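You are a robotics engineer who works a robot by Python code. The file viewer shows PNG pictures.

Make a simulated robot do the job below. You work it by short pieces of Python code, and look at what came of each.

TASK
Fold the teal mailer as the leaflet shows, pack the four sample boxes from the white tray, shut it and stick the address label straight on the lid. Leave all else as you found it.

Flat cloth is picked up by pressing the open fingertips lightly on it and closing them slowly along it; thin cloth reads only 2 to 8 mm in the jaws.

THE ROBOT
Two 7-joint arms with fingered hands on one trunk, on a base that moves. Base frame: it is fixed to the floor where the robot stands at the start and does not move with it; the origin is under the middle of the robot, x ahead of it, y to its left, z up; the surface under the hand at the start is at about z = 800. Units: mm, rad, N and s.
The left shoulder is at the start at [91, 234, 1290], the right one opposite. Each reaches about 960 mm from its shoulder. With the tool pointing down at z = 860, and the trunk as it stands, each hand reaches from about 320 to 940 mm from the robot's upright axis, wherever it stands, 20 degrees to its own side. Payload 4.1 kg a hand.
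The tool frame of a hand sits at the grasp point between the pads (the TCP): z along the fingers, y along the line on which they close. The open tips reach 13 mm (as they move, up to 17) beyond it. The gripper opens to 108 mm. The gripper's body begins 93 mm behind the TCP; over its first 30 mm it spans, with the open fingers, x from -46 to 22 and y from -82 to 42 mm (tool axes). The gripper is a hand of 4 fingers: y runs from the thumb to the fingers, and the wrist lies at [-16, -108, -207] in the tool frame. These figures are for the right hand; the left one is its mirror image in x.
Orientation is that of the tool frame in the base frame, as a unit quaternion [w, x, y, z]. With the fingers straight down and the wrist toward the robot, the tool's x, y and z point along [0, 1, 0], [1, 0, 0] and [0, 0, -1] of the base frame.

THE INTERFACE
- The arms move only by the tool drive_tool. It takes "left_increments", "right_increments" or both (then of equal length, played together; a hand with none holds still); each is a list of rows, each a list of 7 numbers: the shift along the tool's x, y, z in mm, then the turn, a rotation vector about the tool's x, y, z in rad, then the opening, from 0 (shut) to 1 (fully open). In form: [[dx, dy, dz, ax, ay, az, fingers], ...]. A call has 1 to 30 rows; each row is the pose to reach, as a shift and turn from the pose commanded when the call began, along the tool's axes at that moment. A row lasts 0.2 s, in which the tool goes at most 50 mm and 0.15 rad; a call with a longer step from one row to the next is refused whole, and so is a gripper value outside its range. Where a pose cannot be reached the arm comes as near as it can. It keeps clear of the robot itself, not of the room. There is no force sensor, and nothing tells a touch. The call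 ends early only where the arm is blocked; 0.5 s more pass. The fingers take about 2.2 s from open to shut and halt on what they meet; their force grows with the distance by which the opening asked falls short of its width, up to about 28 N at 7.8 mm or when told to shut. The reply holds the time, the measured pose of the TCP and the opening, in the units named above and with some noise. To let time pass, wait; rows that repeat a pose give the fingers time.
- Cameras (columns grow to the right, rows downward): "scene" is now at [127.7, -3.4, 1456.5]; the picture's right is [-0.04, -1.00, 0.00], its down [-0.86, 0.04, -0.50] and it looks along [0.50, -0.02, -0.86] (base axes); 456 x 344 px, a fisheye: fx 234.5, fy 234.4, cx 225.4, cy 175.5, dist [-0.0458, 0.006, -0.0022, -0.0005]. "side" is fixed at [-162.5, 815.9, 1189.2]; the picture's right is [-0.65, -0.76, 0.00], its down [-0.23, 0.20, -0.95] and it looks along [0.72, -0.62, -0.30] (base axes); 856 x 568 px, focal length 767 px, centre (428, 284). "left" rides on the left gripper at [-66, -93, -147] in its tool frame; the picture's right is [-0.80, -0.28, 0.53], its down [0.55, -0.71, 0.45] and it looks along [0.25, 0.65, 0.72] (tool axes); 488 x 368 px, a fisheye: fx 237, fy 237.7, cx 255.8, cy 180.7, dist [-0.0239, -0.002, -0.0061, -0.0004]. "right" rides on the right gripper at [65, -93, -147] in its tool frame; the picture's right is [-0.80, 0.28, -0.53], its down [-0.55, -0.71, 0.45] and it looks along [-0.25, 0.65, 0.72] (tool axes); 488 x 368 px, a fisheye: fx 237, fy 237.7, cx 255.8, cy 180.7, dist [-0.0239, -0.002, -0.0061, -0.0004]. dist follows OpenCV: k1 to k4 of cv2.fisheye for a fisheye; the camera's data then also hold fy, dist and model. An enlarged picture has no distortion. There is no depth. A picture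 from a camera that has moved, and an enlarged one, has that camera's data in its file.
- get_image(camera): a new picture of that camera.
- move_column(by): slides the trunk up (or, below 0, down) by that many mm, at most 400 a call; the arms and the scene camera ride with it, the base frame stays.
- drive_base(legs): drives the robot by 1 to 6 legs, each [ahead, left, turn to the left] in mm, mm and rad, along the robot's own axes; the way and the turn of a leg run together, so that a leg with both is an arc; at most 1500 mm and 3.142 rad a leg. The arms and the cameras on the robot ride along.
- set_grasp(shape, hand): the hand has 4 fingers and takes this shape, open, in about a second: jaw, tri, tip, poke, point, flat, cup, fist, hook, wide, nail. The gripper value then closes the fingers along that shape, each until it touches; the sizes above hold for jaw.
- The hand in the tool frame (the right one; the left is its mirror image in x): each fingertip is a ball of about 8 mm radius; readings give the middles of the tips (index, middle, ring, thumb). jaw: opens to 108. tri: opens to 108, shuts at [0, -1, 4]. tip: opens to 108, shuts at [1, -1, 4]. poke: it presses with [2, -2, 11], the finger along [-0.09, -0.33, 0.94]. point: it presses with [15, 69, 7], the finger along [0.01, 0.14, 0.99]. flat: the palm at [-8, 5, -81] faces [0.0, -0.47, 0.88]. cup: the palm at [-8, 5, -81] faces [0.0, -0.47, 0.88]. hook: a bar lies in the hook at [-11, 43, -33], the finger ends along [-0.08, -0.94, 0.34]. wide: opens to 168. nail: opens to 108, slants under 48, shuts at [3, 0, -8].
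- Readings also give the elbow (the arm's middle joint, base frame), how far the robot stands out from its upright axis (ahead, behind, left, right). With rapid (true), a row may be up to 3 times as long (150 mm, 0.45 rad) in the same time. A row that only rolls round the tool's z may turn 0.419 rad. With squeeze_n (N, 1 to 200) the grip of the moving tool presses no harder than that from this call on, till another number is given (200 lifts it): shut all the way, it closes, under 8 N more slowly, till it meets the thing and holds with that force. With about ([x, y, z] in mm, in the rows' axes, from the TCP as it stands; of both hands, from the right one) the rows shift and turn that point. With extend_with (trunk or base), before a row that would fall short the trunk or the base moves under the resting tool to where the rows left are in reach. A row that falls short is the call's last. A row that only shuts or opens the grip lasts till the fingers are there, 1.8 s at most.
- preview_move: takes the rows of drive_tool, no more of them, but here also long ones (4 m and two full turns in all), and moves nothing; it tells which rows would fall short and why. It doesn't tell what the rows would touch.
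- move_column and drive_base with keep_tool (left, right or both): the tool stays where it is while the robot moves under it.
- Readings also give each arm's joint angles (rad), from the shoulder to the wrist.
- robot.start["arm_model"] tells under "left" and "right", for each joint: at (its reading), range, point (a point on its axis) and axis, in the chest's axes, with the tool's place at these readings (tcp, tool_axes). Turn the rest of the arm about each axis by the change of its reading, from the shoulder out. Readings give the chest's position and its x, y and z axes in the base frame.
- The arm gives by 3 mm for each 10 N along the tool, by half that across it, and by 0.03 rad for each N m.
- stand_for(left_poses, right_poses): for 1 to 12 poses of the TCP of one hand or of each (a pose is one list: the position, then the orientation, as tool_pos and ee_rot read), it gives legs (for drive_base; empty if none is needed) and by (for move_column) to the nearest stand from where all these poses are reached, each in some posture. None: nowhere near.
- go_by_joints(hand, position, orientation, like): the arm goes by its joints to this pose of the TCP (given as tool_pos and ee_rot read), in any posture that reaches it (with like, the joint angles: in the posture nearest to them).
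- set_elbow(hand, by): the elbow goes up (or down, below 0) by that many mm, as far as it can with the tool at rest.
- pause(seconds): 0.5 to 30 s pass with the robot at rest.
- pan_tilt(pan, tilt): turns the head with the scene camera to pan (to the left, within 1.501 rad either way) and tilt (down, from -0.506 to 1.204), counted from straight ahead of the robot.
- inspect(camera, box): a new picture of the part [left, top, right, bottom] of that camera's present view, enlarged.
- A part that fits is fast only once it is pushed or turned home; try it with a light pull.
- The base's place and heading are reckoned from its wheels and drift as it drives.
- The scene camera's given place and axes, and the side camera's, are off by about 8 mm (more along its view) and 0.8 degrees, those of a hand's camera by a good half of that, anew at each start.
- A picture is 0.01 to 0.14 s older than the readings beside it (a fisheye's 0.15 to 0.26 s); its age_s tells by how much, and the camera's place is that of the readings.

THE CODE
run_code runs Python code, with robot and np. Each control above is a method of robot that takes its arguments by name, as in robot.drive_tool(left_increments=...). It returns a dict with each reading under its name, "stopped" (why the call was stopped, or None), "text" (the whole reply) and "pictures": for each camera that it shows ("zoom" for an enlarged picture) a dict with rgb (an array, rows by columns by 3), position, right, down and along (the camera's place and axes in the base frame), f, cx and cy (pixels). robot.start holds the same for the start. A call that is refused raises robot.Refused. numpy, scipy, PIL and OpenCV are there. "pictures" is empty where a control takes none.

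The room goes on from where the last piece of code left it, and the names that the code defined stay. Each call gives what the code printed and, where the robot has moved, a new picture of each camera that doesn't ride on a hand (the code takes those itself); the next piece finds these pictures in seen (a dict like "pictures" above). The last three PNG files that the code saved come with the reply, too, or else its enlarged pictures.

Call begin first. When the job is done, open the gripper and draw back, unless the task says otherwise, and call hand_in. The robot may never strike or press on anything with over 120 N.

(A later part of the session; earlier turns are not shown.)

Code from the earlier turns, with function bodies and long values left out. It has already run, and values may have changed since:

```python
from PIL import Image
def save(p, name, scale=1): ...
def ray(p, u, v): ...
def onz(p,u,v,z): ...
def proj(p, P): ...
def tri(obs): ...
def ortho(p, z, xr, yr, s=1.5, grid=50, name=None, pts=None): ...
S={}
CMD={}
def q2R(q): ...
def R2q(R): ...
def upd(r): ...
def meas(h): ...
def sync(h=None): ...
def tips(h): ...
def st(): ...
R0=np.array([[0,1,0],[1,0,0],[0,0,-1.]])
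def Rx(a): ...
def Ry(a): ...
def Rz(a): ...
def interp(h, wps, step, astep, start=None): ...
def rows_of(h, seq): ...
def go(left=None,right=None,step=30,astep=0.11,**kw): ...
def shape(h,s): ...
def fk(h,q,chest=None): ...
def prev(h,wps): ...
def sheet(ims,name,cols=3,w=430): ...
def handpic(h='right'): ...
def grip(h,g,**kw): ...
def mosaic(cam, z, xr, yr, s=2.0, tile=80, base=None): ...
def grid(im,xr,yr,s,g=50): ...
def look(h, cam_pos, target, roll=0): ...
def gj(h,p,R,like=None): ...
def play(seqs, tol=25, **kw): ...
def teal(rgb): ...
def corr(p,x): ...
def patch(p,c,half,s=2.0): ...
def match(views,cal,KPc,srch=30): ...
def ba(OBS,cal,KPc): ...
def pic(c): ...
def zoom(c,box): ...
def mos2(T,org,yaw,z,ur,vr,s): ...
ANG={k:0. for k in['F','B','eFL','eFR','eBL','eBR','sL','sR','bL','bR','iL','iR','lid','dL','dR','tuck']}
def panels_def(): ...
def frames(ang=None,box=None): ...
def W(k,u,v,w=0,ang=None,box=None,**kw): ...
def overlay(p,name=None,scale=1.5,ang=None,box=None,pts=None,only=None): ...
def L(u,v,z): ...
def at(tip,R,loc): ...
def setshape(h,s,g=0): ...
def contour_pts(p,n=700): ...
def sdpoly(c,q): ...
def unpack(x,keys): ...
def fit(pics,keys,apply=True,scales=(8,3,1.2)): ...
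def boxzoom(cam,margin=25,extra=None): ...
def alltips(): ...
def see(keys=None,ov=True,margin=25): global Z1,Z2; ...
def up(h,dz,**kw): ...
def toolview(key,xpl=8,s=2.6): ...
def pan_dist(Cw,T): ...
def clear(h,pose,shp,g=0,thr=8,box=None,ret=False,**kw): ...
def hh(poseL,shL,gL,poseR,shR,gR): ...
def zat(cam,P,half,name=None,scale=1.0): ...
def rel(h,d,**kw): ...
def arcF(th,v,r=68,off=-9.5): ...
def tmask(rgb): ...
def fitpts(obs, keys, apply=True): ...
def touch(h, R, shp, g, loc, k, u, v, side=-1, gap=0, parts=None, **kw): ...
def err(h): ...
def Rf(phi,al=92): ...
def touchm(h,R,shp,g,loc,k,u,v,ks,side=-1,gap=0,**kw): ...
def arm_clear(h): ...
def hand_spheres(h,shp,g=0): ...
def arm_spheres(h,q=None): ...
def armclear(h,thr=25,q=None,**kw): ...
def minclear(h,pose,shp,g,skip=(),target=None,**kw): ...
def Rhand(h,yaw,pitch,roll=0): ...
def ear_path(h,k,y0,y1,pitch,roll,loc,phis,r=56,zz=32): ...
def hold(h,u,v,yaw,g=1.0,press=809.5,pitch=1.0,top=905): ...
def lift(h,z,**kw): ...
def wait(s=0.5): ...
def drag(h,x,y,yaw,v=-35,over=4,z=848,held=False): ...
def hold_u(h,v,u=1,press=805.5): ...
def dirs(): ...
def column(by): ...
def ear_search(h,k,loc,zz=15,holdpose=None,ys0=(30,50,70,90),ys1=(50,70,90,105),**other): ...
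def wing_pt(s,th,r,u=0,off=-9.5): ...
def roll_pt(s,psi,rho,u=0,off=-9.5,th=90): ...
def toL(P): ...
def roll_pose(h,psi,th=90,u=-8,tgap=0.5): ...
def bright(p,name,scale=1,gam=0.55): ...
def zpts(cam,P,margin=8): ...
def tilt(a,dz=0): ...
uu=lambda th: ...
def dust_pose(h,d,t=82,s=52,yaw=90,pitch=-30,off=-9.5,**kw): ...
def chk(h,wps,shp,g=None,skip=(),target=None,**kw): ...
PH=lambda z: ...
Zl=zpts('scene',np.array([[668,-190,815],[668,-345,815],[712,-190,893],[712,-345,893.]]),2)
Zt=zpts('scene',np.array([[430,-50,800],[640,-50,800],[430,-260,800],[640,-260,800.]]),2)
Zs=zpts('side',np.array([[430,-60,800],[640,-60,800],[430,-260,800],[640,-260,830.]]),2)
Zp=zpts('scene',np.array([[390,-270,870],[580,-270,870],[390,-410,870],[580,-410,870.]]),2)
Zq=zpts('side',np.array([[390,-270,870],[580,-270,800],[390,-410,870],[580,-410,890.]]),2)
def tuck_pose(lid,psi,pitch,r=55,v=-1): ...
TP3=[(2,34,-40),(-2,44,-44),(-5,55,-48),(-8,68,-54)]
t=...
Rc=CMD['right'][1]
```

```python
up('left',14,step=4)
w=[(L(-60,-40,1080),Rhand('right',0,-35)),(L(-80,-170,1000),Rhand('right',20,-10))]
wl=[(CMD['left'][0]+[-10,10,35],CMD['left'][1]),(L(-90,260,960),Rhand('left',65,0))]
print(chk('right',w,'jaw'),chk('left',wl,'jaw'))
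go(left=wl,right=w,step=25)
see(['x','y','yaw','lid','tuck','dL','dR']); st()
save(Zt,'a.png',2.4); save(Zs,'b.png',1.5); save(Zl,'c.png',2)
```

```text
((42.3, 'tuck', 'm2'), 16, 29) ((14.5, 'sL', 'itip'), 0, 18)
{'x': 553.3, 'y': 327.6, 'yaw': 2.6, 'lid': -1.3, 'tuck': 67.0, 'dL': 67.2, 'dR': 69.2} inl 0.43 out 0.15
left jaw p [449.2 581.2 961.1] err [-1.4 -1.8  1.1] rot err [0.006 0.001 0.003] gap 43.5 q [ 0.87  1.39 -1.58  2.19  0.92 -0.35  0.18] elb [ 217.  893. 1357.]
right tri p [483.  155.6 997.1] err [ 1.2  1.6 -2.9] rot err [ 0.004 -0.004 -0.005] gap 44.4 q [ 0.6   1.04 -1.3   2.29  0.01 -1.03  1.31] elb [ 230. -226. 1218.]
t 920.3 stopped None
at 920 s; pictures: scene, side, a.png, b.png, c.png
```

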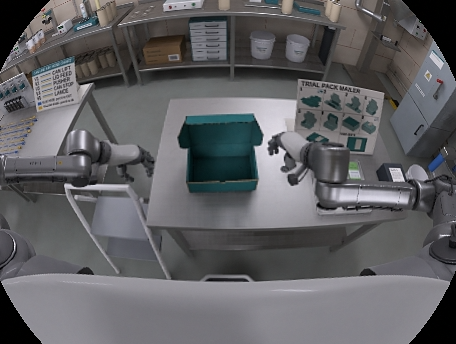

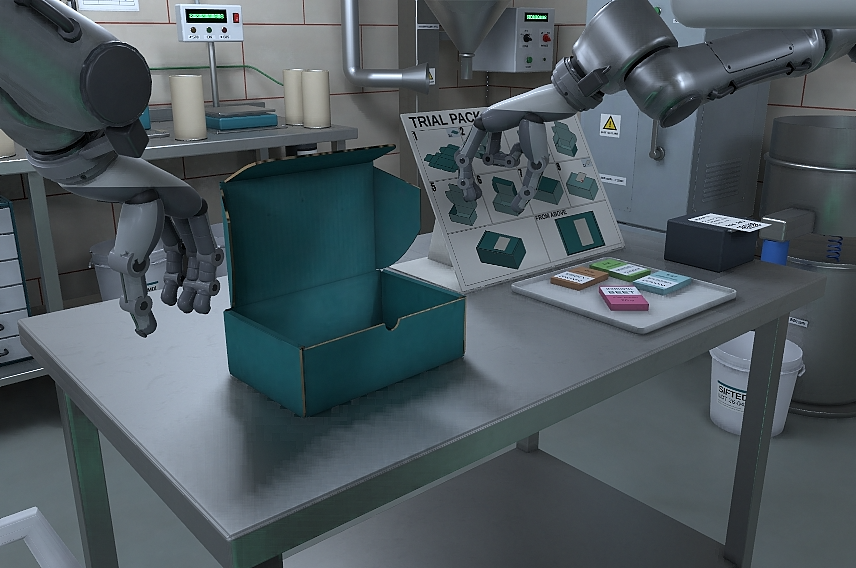

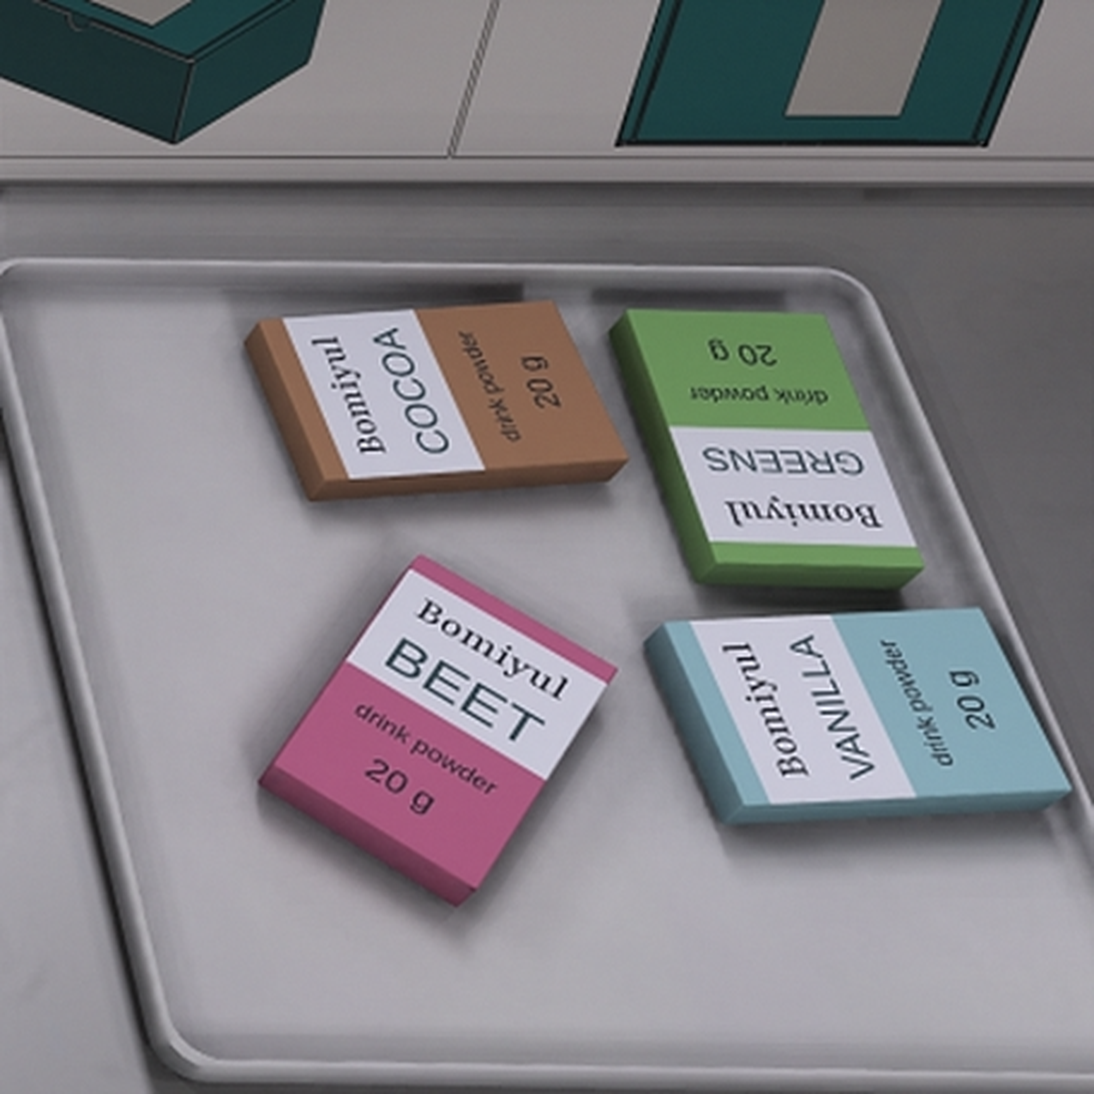

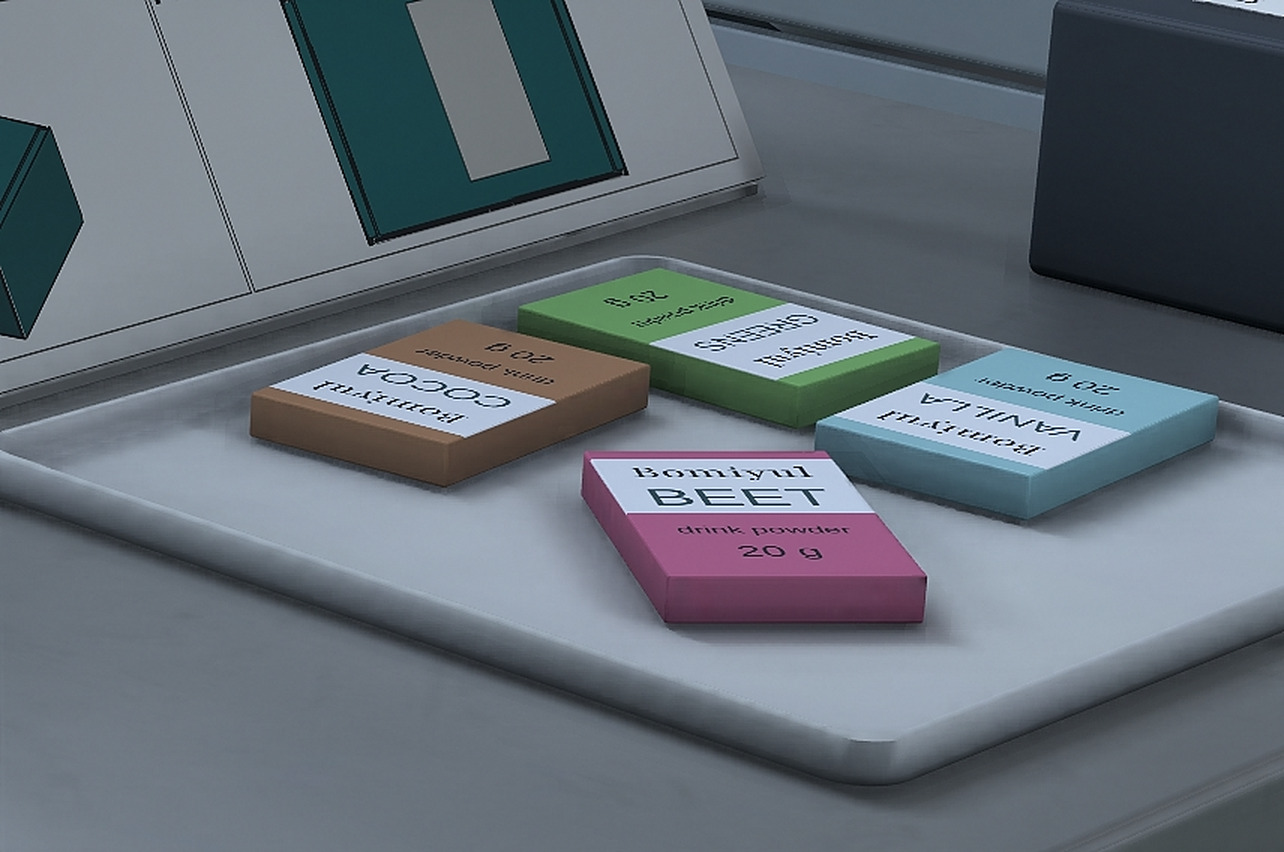

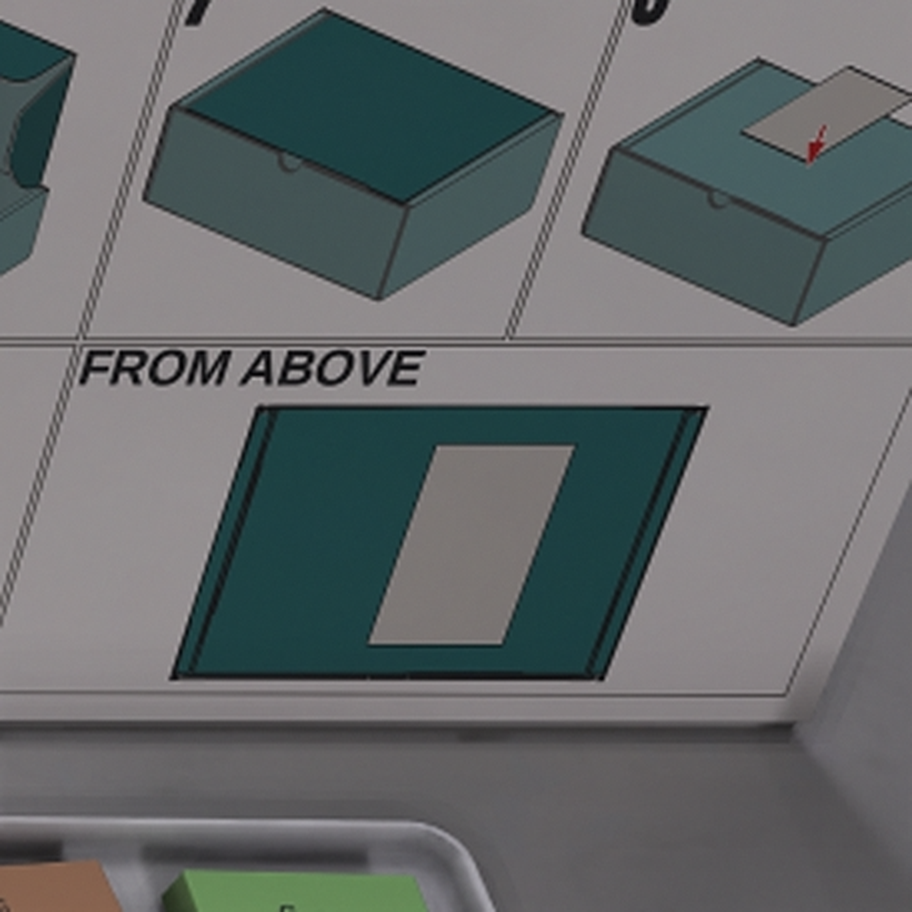

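```python
import cv2
cs={'cocoa':([(261,321),(553,300),(629,460),(324,482)],[(252,392),(462,320),(649,366),(446,442)]),
'greens':([(629,309),(824,314),(923,567),(714,567)],[(519,306),(660,268),(939,342),(799,386)]),
'vanilla':([(665,622),(979,608),(1071,790),(743,805)],[(817,421),(1004,348),(1218,396),(1030,474)]),
'beet':([(419,555),(618,670),(474,888),(271,765)],[(584,452),(827,451),(927,576),(667,576)])}
SM={}
for k,(a,b) in cs.items():
    P=[]
    for p,q in zip(a,b):
        r=tri([(Zt,p[0]/2.4-0.5,p[1]/2.4-0.5),(Zs,q[0]/1.5-0.5,q[1]/1.5-0.5)]); P.append(r[0] if isinstance(r,tuple) else r)
    P=np.array(P); SM[k]=P
    e=[P[(i+1)%4]-P[i] for i in range(4)]
    print(k,P.mean(0).round(1),[round(float(np.linalg.norm(x)),1) for x in e],[round(float(np.degrees(np.arctan2(x[1],x[0]))),1) for x in e],P[:,2].round(1))
for px in [(446,486),(667,623),(926,622),(1030,519)]:
    pass
print('bottom', tri([(Zt,311/2.4-.5,500/2.4-.5),(Zs,446/1.5-.5,486/1.5-.5)]), tri([(Zt,457/2.4-.5,906/2.4-.5),(Zs,925/1.5-.5,622/1.5-.5)]))
H=cv2.getPerspectiveTransform(np.float32([(257,406),(709,407),(603,680),(171,680)]),np.float32([(78,122.5),(78,-122.5),(-78,-122.5),(-78,122.5)]))
print(cv2.perspectiveTransform(np.float32([[(436,445),(576,445),(503,645),(368,645)]]),H).round(1))
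save(Zp,'a.png',2.2); save(Zq,'b.png',1.5)
```

```text
cocoa [ 575.3 -142.1  813.8] [84.5, 54.1, 85.7, 55.2] [-85.5, -175.8, 95.2, 3.1] [813.8 813.6 813.4 814.4]
greens [ 559.5 -227.2  814. ] [54.0, 84.9, 55.5, 86.7] [-92.1, 177.5, 89.7, -3.5] [813.6 813.7 814.4 814.5]
vanilla [ 474.6 -222.5  814. ] [84.2, 55.4, 84.8, 55.0] [-86.4, -177.5, 93.2, 1.9] [813.9 813.3 814.1 814.5]
beet [ 470.9 -113.8  813.9] [54.9, 84.4, 54.8, 85.1] [-130.8, 139.0, 50.0, -40.9] [813.7 813.9 813.9 814.1]
bottom (array([ 545.419, -103.148,  803.217]), [0.024043007451684136, 0.02404300745179355]) (array([ 421.377, -107.987,  803.323]), [0.24488037289756628, 0.24488037289757275])
[[[ 56.9  18.5]
  [ 57.  -57.9]
  [-57.2 -58.3]
  [-57.2  17.8]]]
at 920 s; pictures: a.png, b.png
```

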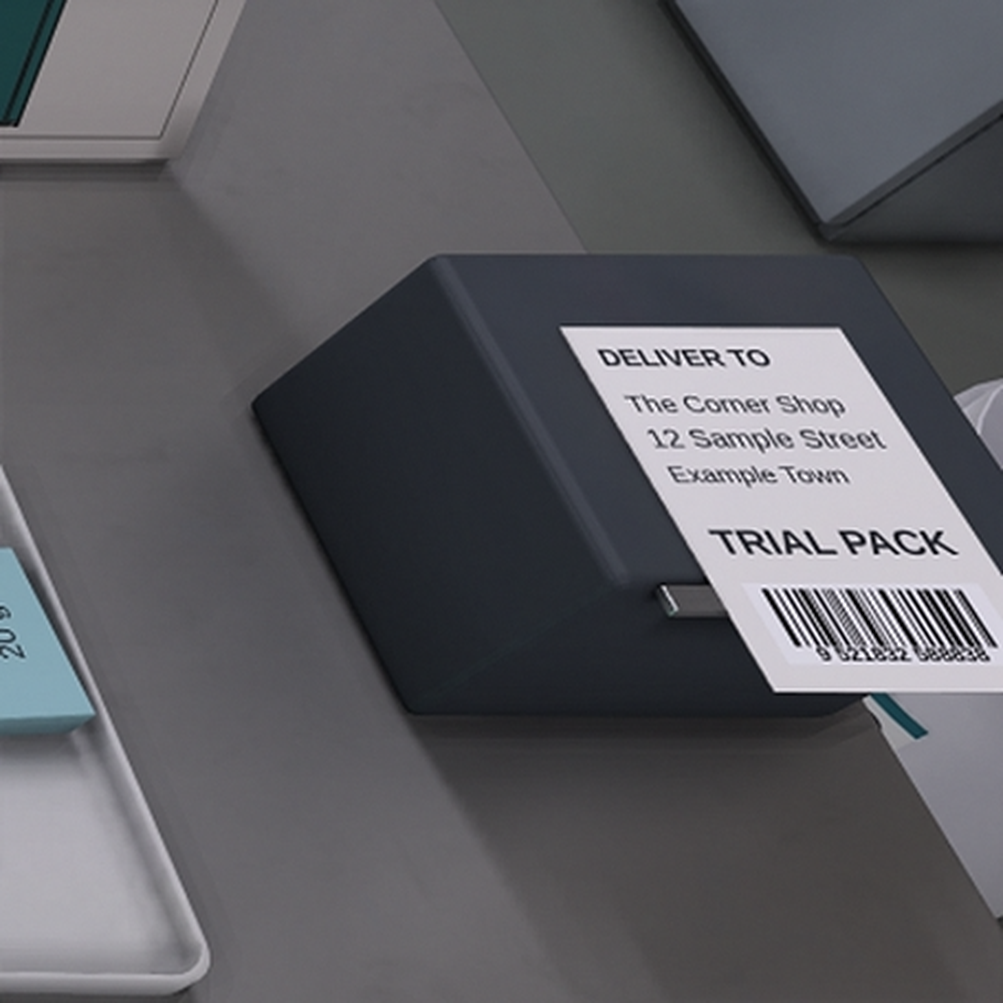

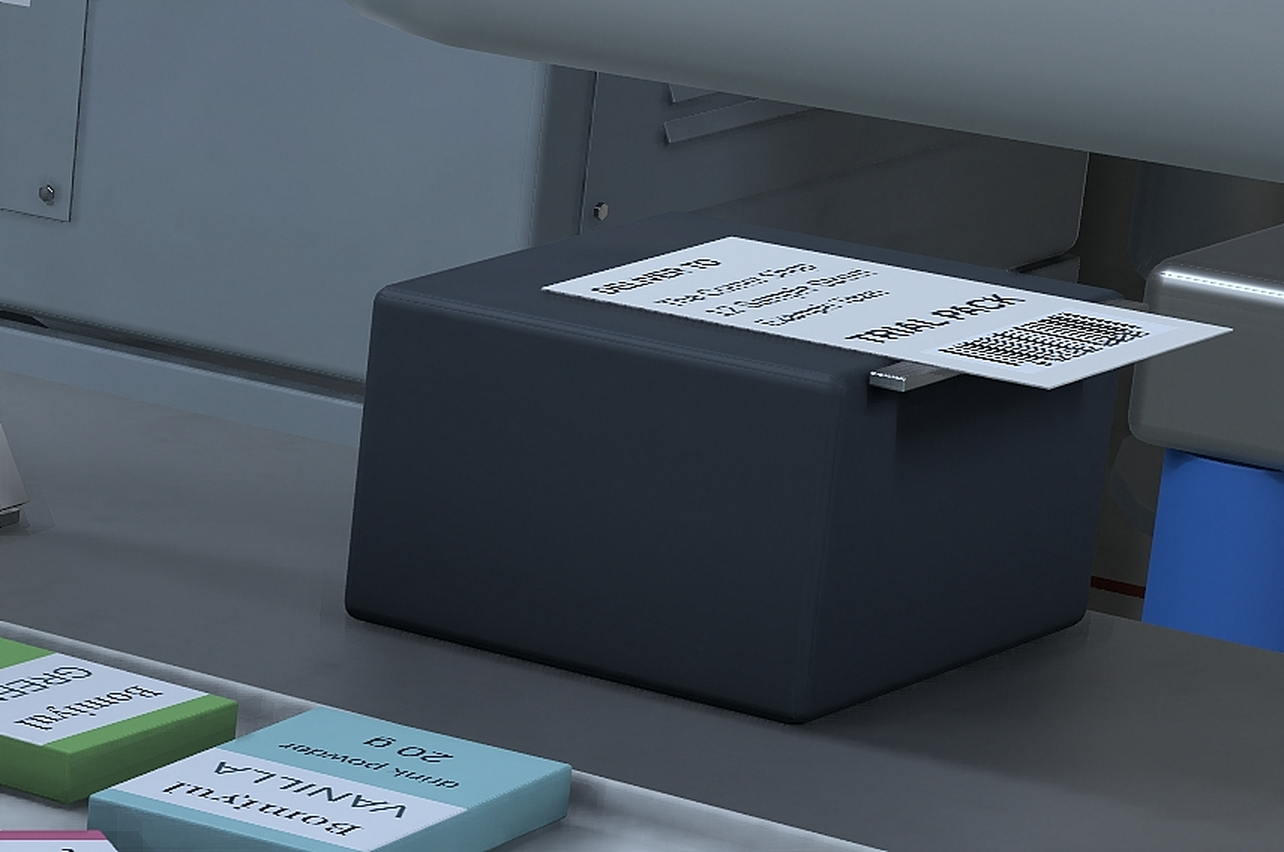

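```python
SP={'cocoa':(575.3,-142.1,4.3),'vanilla':(474.6,-222.5,2.8),'beet':(470.9,-113.8,49.3),'greens':(559.5,-227.2,-2.3)}
def pick_pre(k,g=0.68):
    x,y,yaw=SP[k]; R=Rz(yaw)@R0
    go(right=[(np.array([x-20,y,925.]),R,g),(np.array([x,y,870.]),R,g)],step=35)
    go(right=(np.array([x,y,828.]),R,g),step=12)
    e=err('right'); go(right=(np.array([x-e[0],y-e[1],818.]),R,g),step=5); wait()
    print('pre',meas('right')[0].round(1),tips('right').round(1).tolist(),armclear('right',60))
pick_pre('cocoa'); st()
a=zpts('side',np.array([[520,-90,800],[630,-90,800],[520,-200,800],[630,-200,860.]]),4); save(a,'a.png'); b=pic('right'); save(b,'b.png',1.8)
```

```text
pre [ 576.  -142.   815.4] [[620.5, -129.8, 810.8], [619.6, -149.5, 811.5], [570.7, -169.3, 875.3], [532.3, -150.2, 811.4]] {}
left jaw p [448.4 581.9 961.3] err [-2.2 -1.1  1.3] rot err [0.006 0.001 0.003] gap 43.5 q [ 0.88  1.39 -1.59  2.19  0.92 -0.35  0.18] elb [ 217.  893. 1354.]
right tri p [ 576.  -142.   815.4] err [-1.6  1.2 -2.6] rot err [ 0.    -0.008 -0.006] gap 73.2 q [ 0.49  1.09 -1.25  1.43  0.29 -0.36  1.23] elb [ 196. -246. 1214.]
t 926.0 stopped None
at 926 s; pictures: scene, side, a.png, b.png
```

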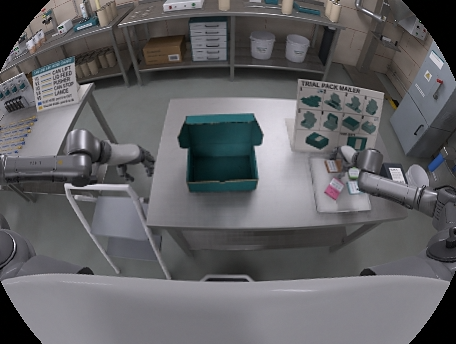

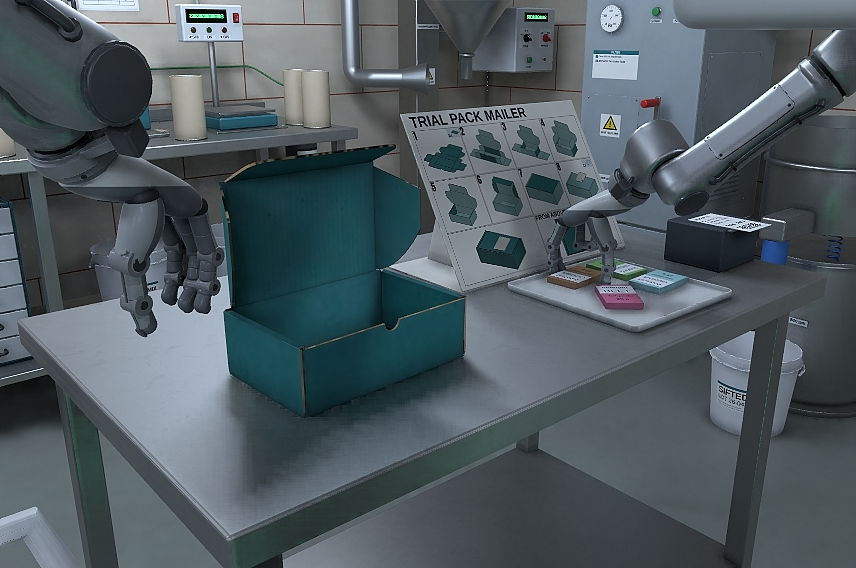

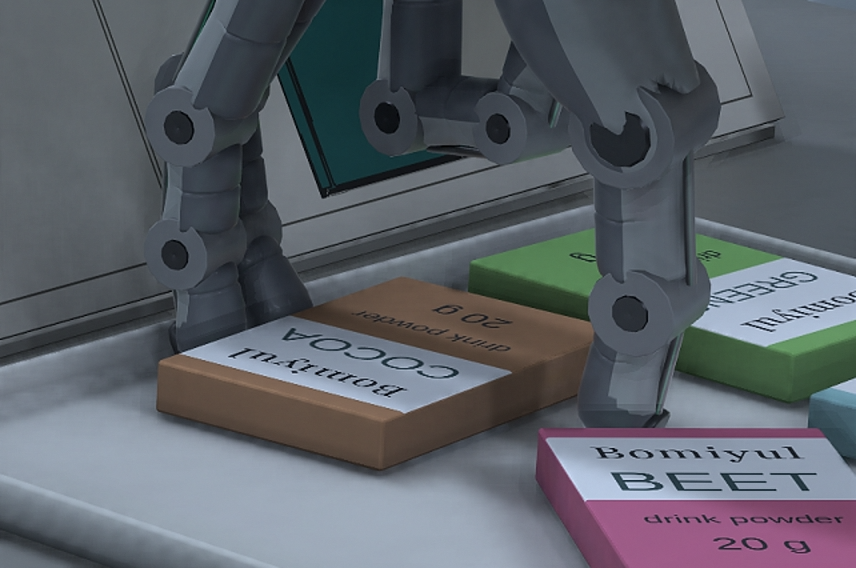

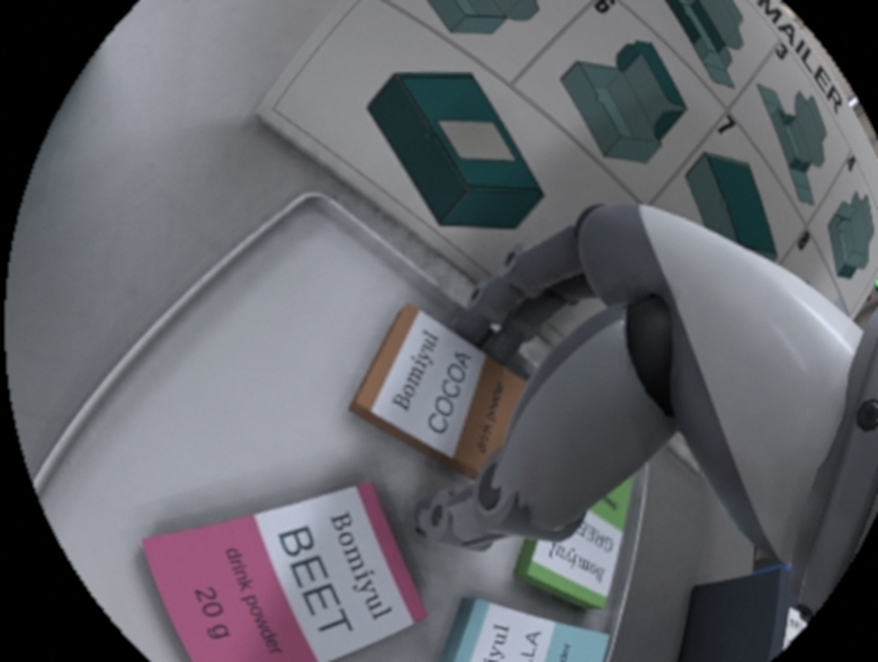

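```python
rel('right',[5,0,0],step=3)
grip('right',0,squeeze_n=12); wait(); print(S['right_finger_gap'],err('right'),S['right_fingertips'])
up('right',25,step=6); up('right',60,step=15); wait(); print(S['right_finger_gap'])
a=zat('side',meas('right')[0],60); save(a,'a.png'); b=pic('right'); save(b,'b.png',1.8)
def place_path(v,z):
    R=Rhand('right',0,0)
    return [(L(-62,-200,925),Rhand('right',5,0)),(L(-62,v,918),R),(L(0,v,908),R),(L(0,v,z+14),R)]
print(chk('right',place_path(46,815),'jaw',0.52)); r=prev('right',place_path(46,815))
```

```text
56.8 [ 0.4 -0.5 -2.5] [[8.1, 35.6, 4.7], [-9.7, 34.6, 3.1], [-26.9, -6.7, -60.0], [-3.1, -35.8, 2.5]]
49.2
((11.3, 'dR', 'm1'), 44, 85)
every row is in reach
right fingertips at the last pose, as now bent (base frame): [[584.0, 384.0, 822.0], [585.0, 366.0, 822.0], [550.0, 346.0, 896.0], [519.0, 369.0, 823.0]]
at 932 s; pictures: scene, side, a.png, b.png
```

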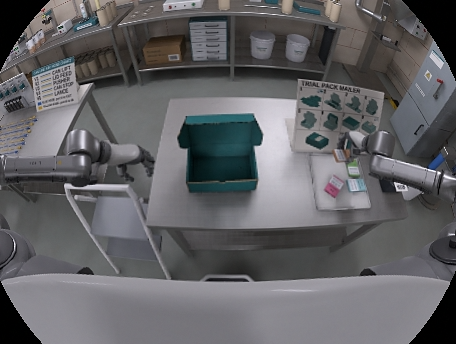

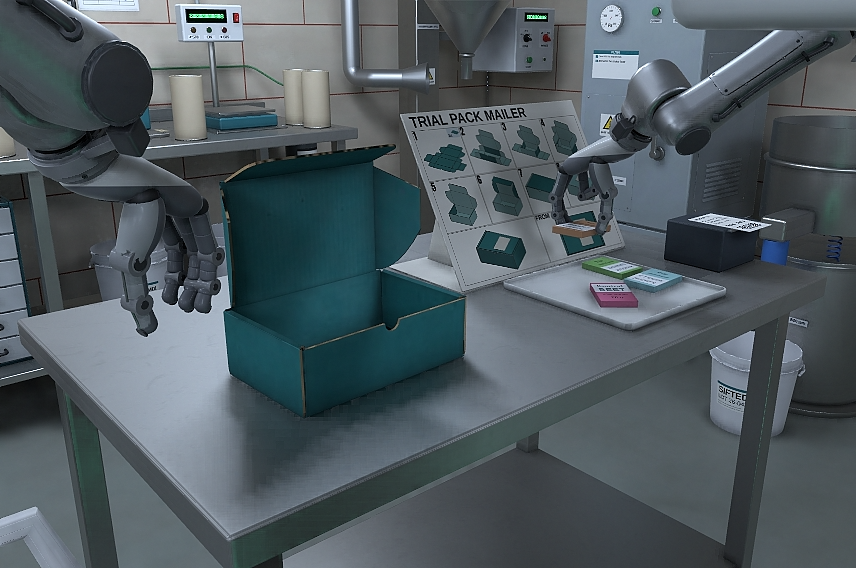

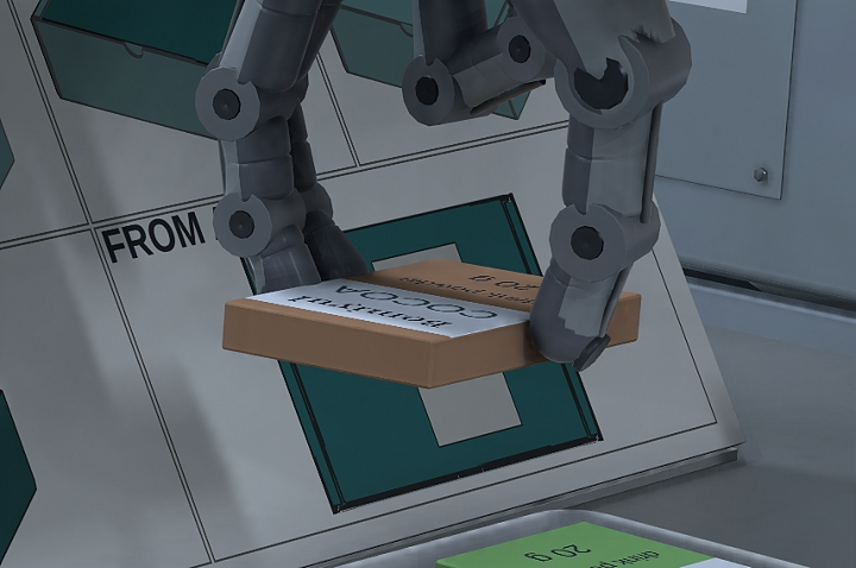

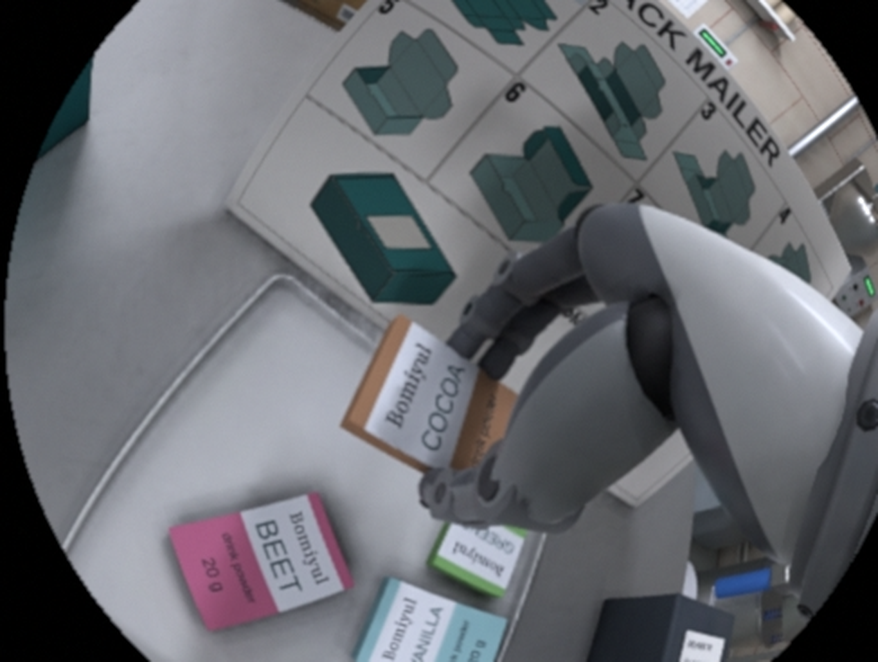

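```python
def place(v,z):
    w=place_path(v,z)
    go(right=(np.r_[CMD['right'][0][:2]+[-30,0],935.],CMD['right'][1]),step=25)
    go(right=w[:2],step=30); go(right=w[2:],step=14); wait()
    e=err('right'); go(right=(L(0,v,z+0.5)-e,w[-1][1]),step=4); wait(); print('set',toL(meas('right')[0]).round(1),err('right'),S['right_finger_gap'])
    grip('right',0.66); wait()
    go(right=[(L(0,v,850),w[-1][1]),(L(-4,v,908),w[-1][1]),(L(-66,v,922),w[-1][1])],step=18)
place(46,815)
a=zpts('scene',np.array([L(-80,-125,800),L(80,125,900),L(-80,125,800),L(80,-125,900)]),3); bright(a,'a.png',2,0.7)
b=pic('right'); bright(b,'b.png',1.6,0.7)
Zt2=zpts('scene',np.array([[360,-10,800],[680,-10,800],[360,-290,800],[680,-290,800.]]),2); save(Zt2,'c.png',2.2)
```

```text
set [ -0.7  46.9 818.2] [ 0.2  0.7 -1.4] 49.0
at 947 s; pictures: scene, side, a.png, b.png, c.png
```

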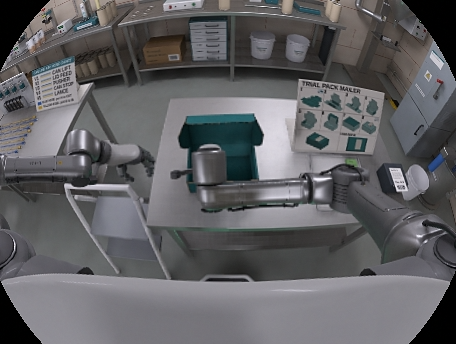

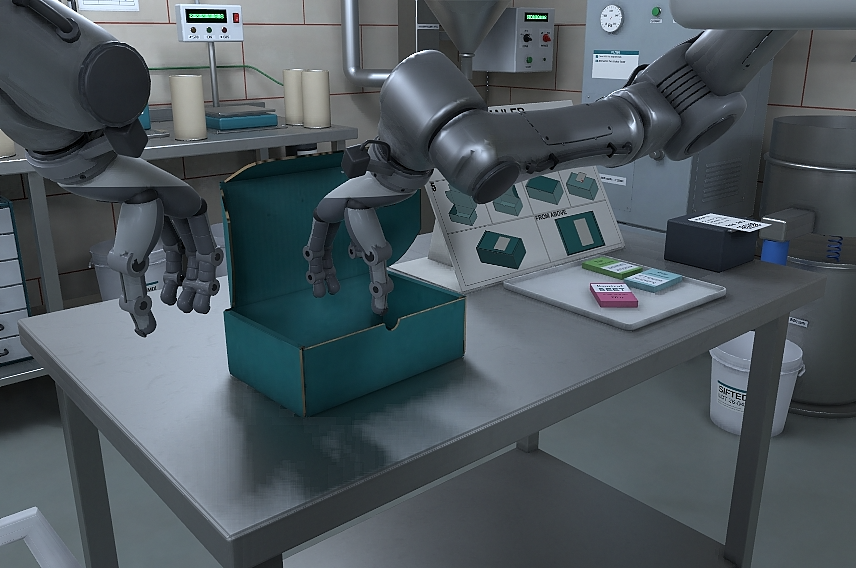

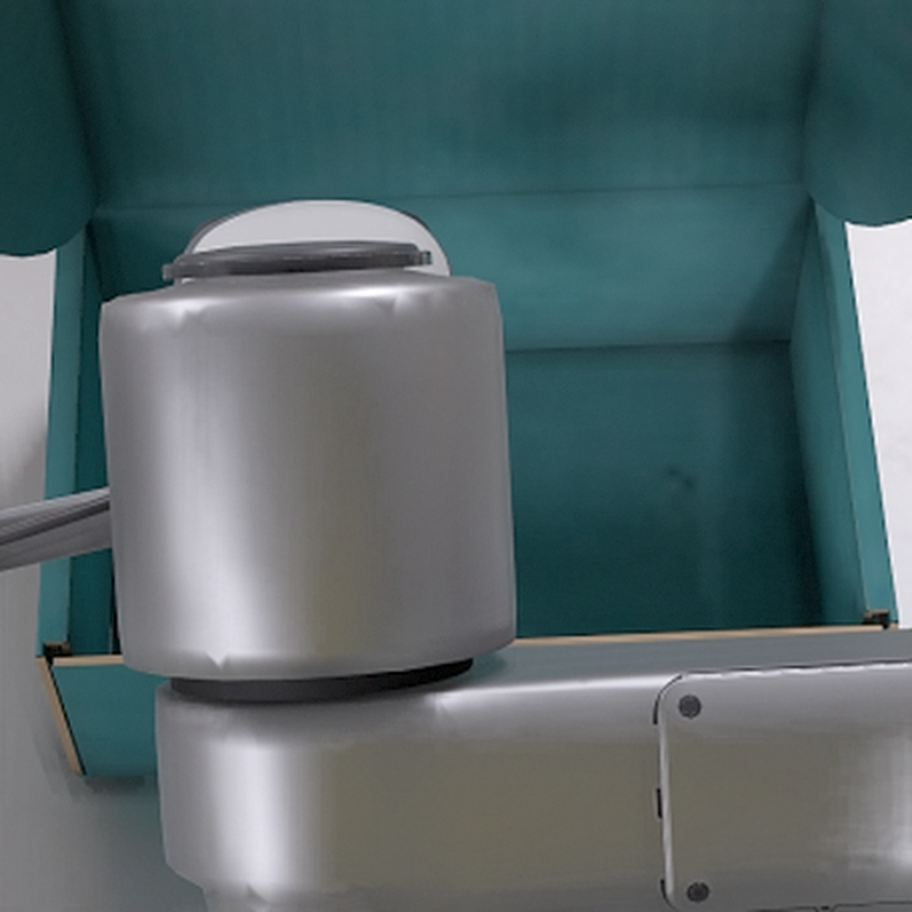

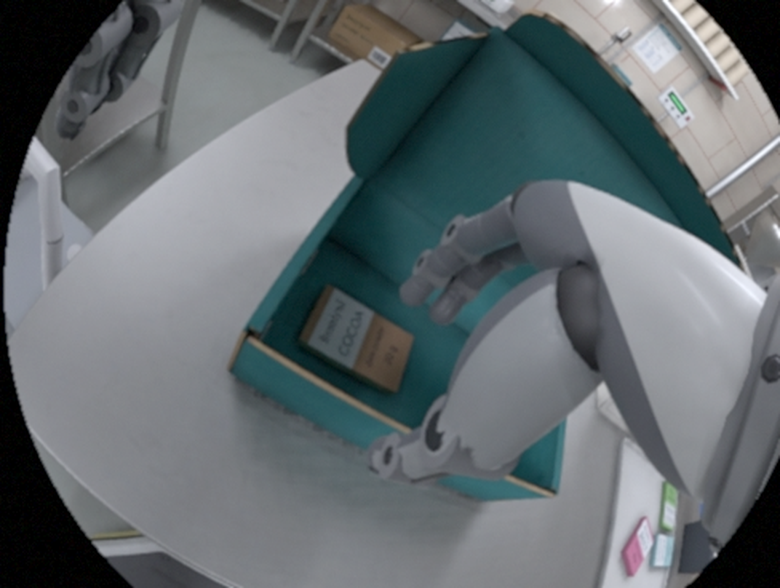

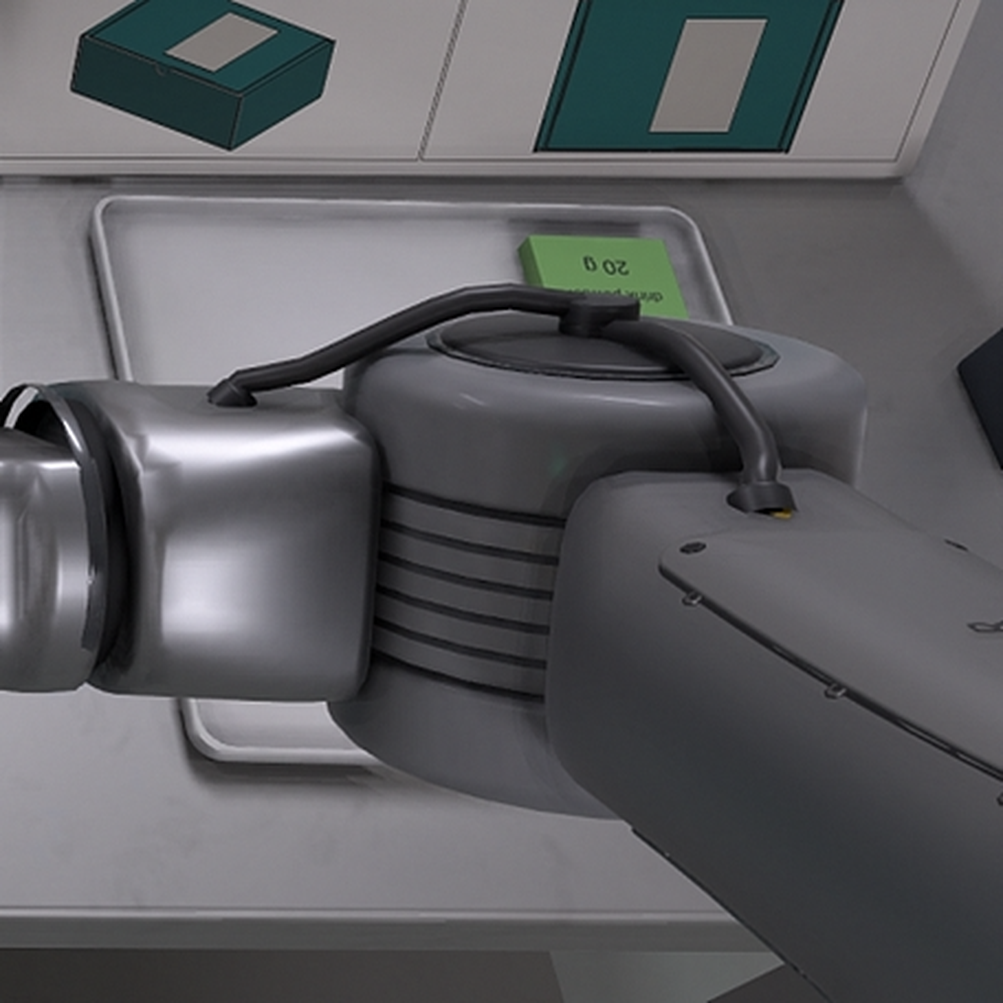

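```python
Zs2=zpts('side',np.array([[430,-60,800],[640,-60,800],[430,-260,800],[640,-260,830.]]),2); save(Zs2,'a.png',1.5)
```

```text
at 947 s; pictures: a.png
```

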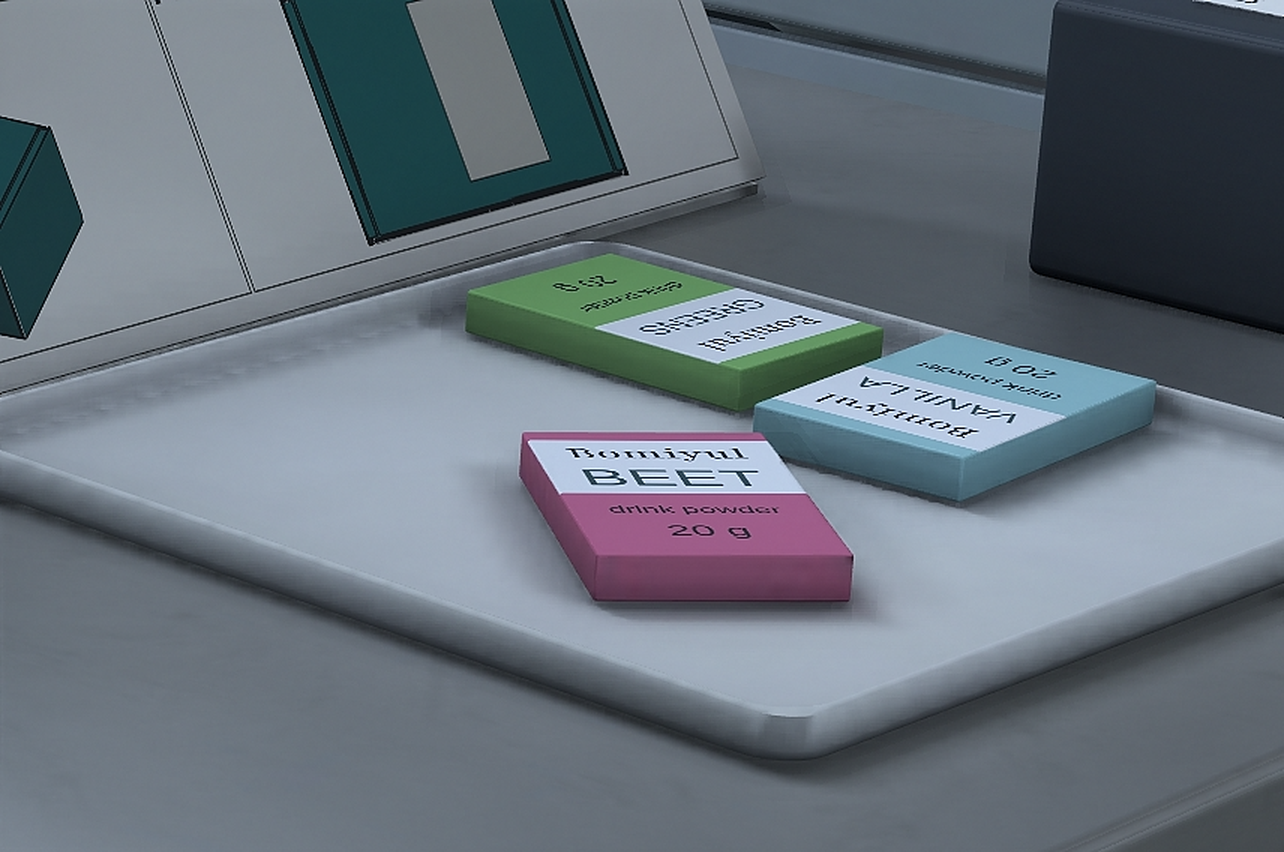

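```python
cs2={'greens':[(468,291),(609,253),(883,326),(739,370)],'vanilla':[(755,404),(944,332),(1156,380),(961,457)],'beet':[(522,433),(762,432),(853,556),(596,556)]}
SM2={}
for k,b in cs2.items():
    P=np.array([onz(Zs2,q[0]/1.5-0.5,q[1]/1.5-0.5,814) for q in b]); Q=np.array([onz(Zs,q[0]/1.5-0.5,q[1]/1.5-0.5,814) for q in cs[k][1]])
    SM2[k]=SM[k]+P-Q; print(k,(P-Q).round(1).tolist(),SM2[k].mean(0).round(1),SM2[k][:,:2].round(1).tolist())
    SP[k]=(SM2[k].mean(0)[0],SM2[k].mean(0)[1],SP[k][2])
go(right=(L(-70,-200,930),Rhand('right',5,0)),step=30)
def pick(k,g=0.68,off=0):
    x,y,yaw=SP[k]; R=Rz(yaw)@R0; x+=off*np.cos(np.radians(yaw)); y+=off*np.sin(np.radians(yaw))
    go(right=[(np.array([x-10,y,925.]),R,g),(np.array([x,y,870.]),R,g)],step=35)
    go(right=(np.array([x,y,832.]),R,g),step=12); wait()
    e=err('right'); go(right=(np.array([x,y,816.])-e,R,g),step=4); wait()
    print('pre',meas('right')[0].round(1),tips('right').round(1).tolist(),armclear('right',60))
    grip('right',0,squeeze_n=12); wait(); print(S['right_finger_gap'],err('right'))
    up('right',25,step=6); up('right',60,step=15); wait(); print(S['right_finger_gap'])
    a=zat('side',meas('right')[0]-[0,0,40],80); save(a,'a.png')
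pick('beet')
```

```text
greens [[16.6, -0.9, 0.0], [16.9, -1.4, 0.0], [16.7, -1.1, 0.0], [16.9, 0.2, 0.0]] [ 576.3 -228.   814. ] [[619.9, -203.4], [618.3, -257.9], [533.2, -253.9], [533.7, -197.1]]
vanilla [[17.1, 0.0, 0.0], [17.1, -0.5, 0.0], [16.4, -0.1, 0.0], [17.1, 1.2, 0.0]] [ 491.5 -222.3  814. ] [[516.7, -179.3], [521.9, -263.9], [465.8, -266.0], [461.7, -180.0]]
beet [[17.9, -0.6, 0.0], [18.0, -0.5, 0.0], [17.7, 1.0, 0.0], [17.7, 1.0, 0.0]] [ 488.7 -113.6  813.9] [[538.7, -121.4], [502.9, -163.0], [439.0, -106.0], [474.1, -64.1]]
pre [ 489.1 -114.5  817.4] [[510.0, -75.9, 812.6], [525.3, -88.0, 813.3], [504.1, -138.6, 877.7], [463.7, -151.4, 813.8]] {}
49.4 [-0.5  0.1 -4.2]
49.4
at 960 s; pictures: scene, side, a.png
```

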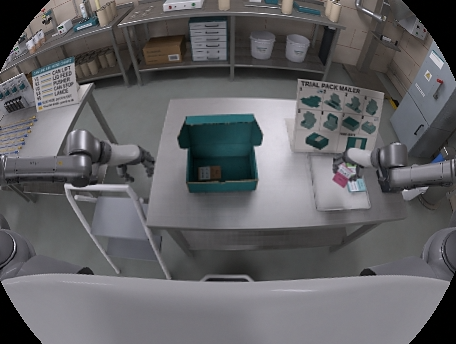

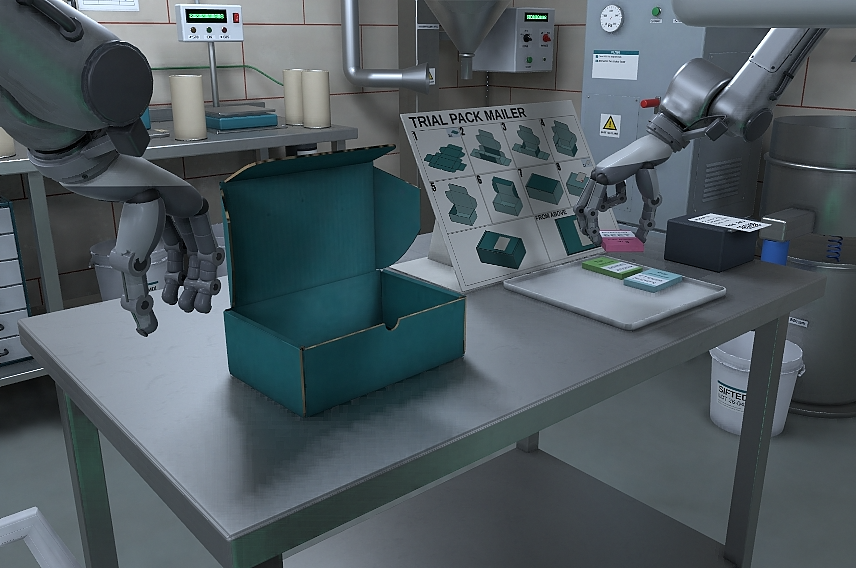

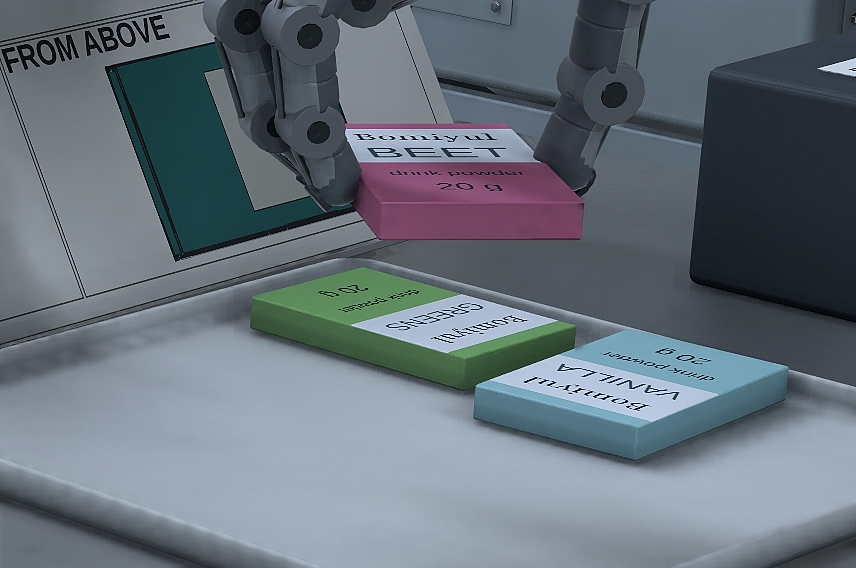

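```python
print(chk('right',place_path(-46,815),'jaw',0.52))
place(-46,815)
b=pic('right'); bright(b,'b.png',1.6,0.7)
go(right=(L(-70,-200,930),Rhand('right',5,0)),step=30)
a=zpts('scene',np.array([L(-80,-125,800),L(80,125,900),L(-80,125,800),L(80,-125,900)]),3); bright(a,'a.png',2,0.7)
```

```text
((11.4, 'B', 'm1'), 68, 69)
set [  0.6 -47.  815.4] [ 2.3 -0.7 -4.6] 49.6
at 976 s; pictures: scene, side, b.png, a.png
```

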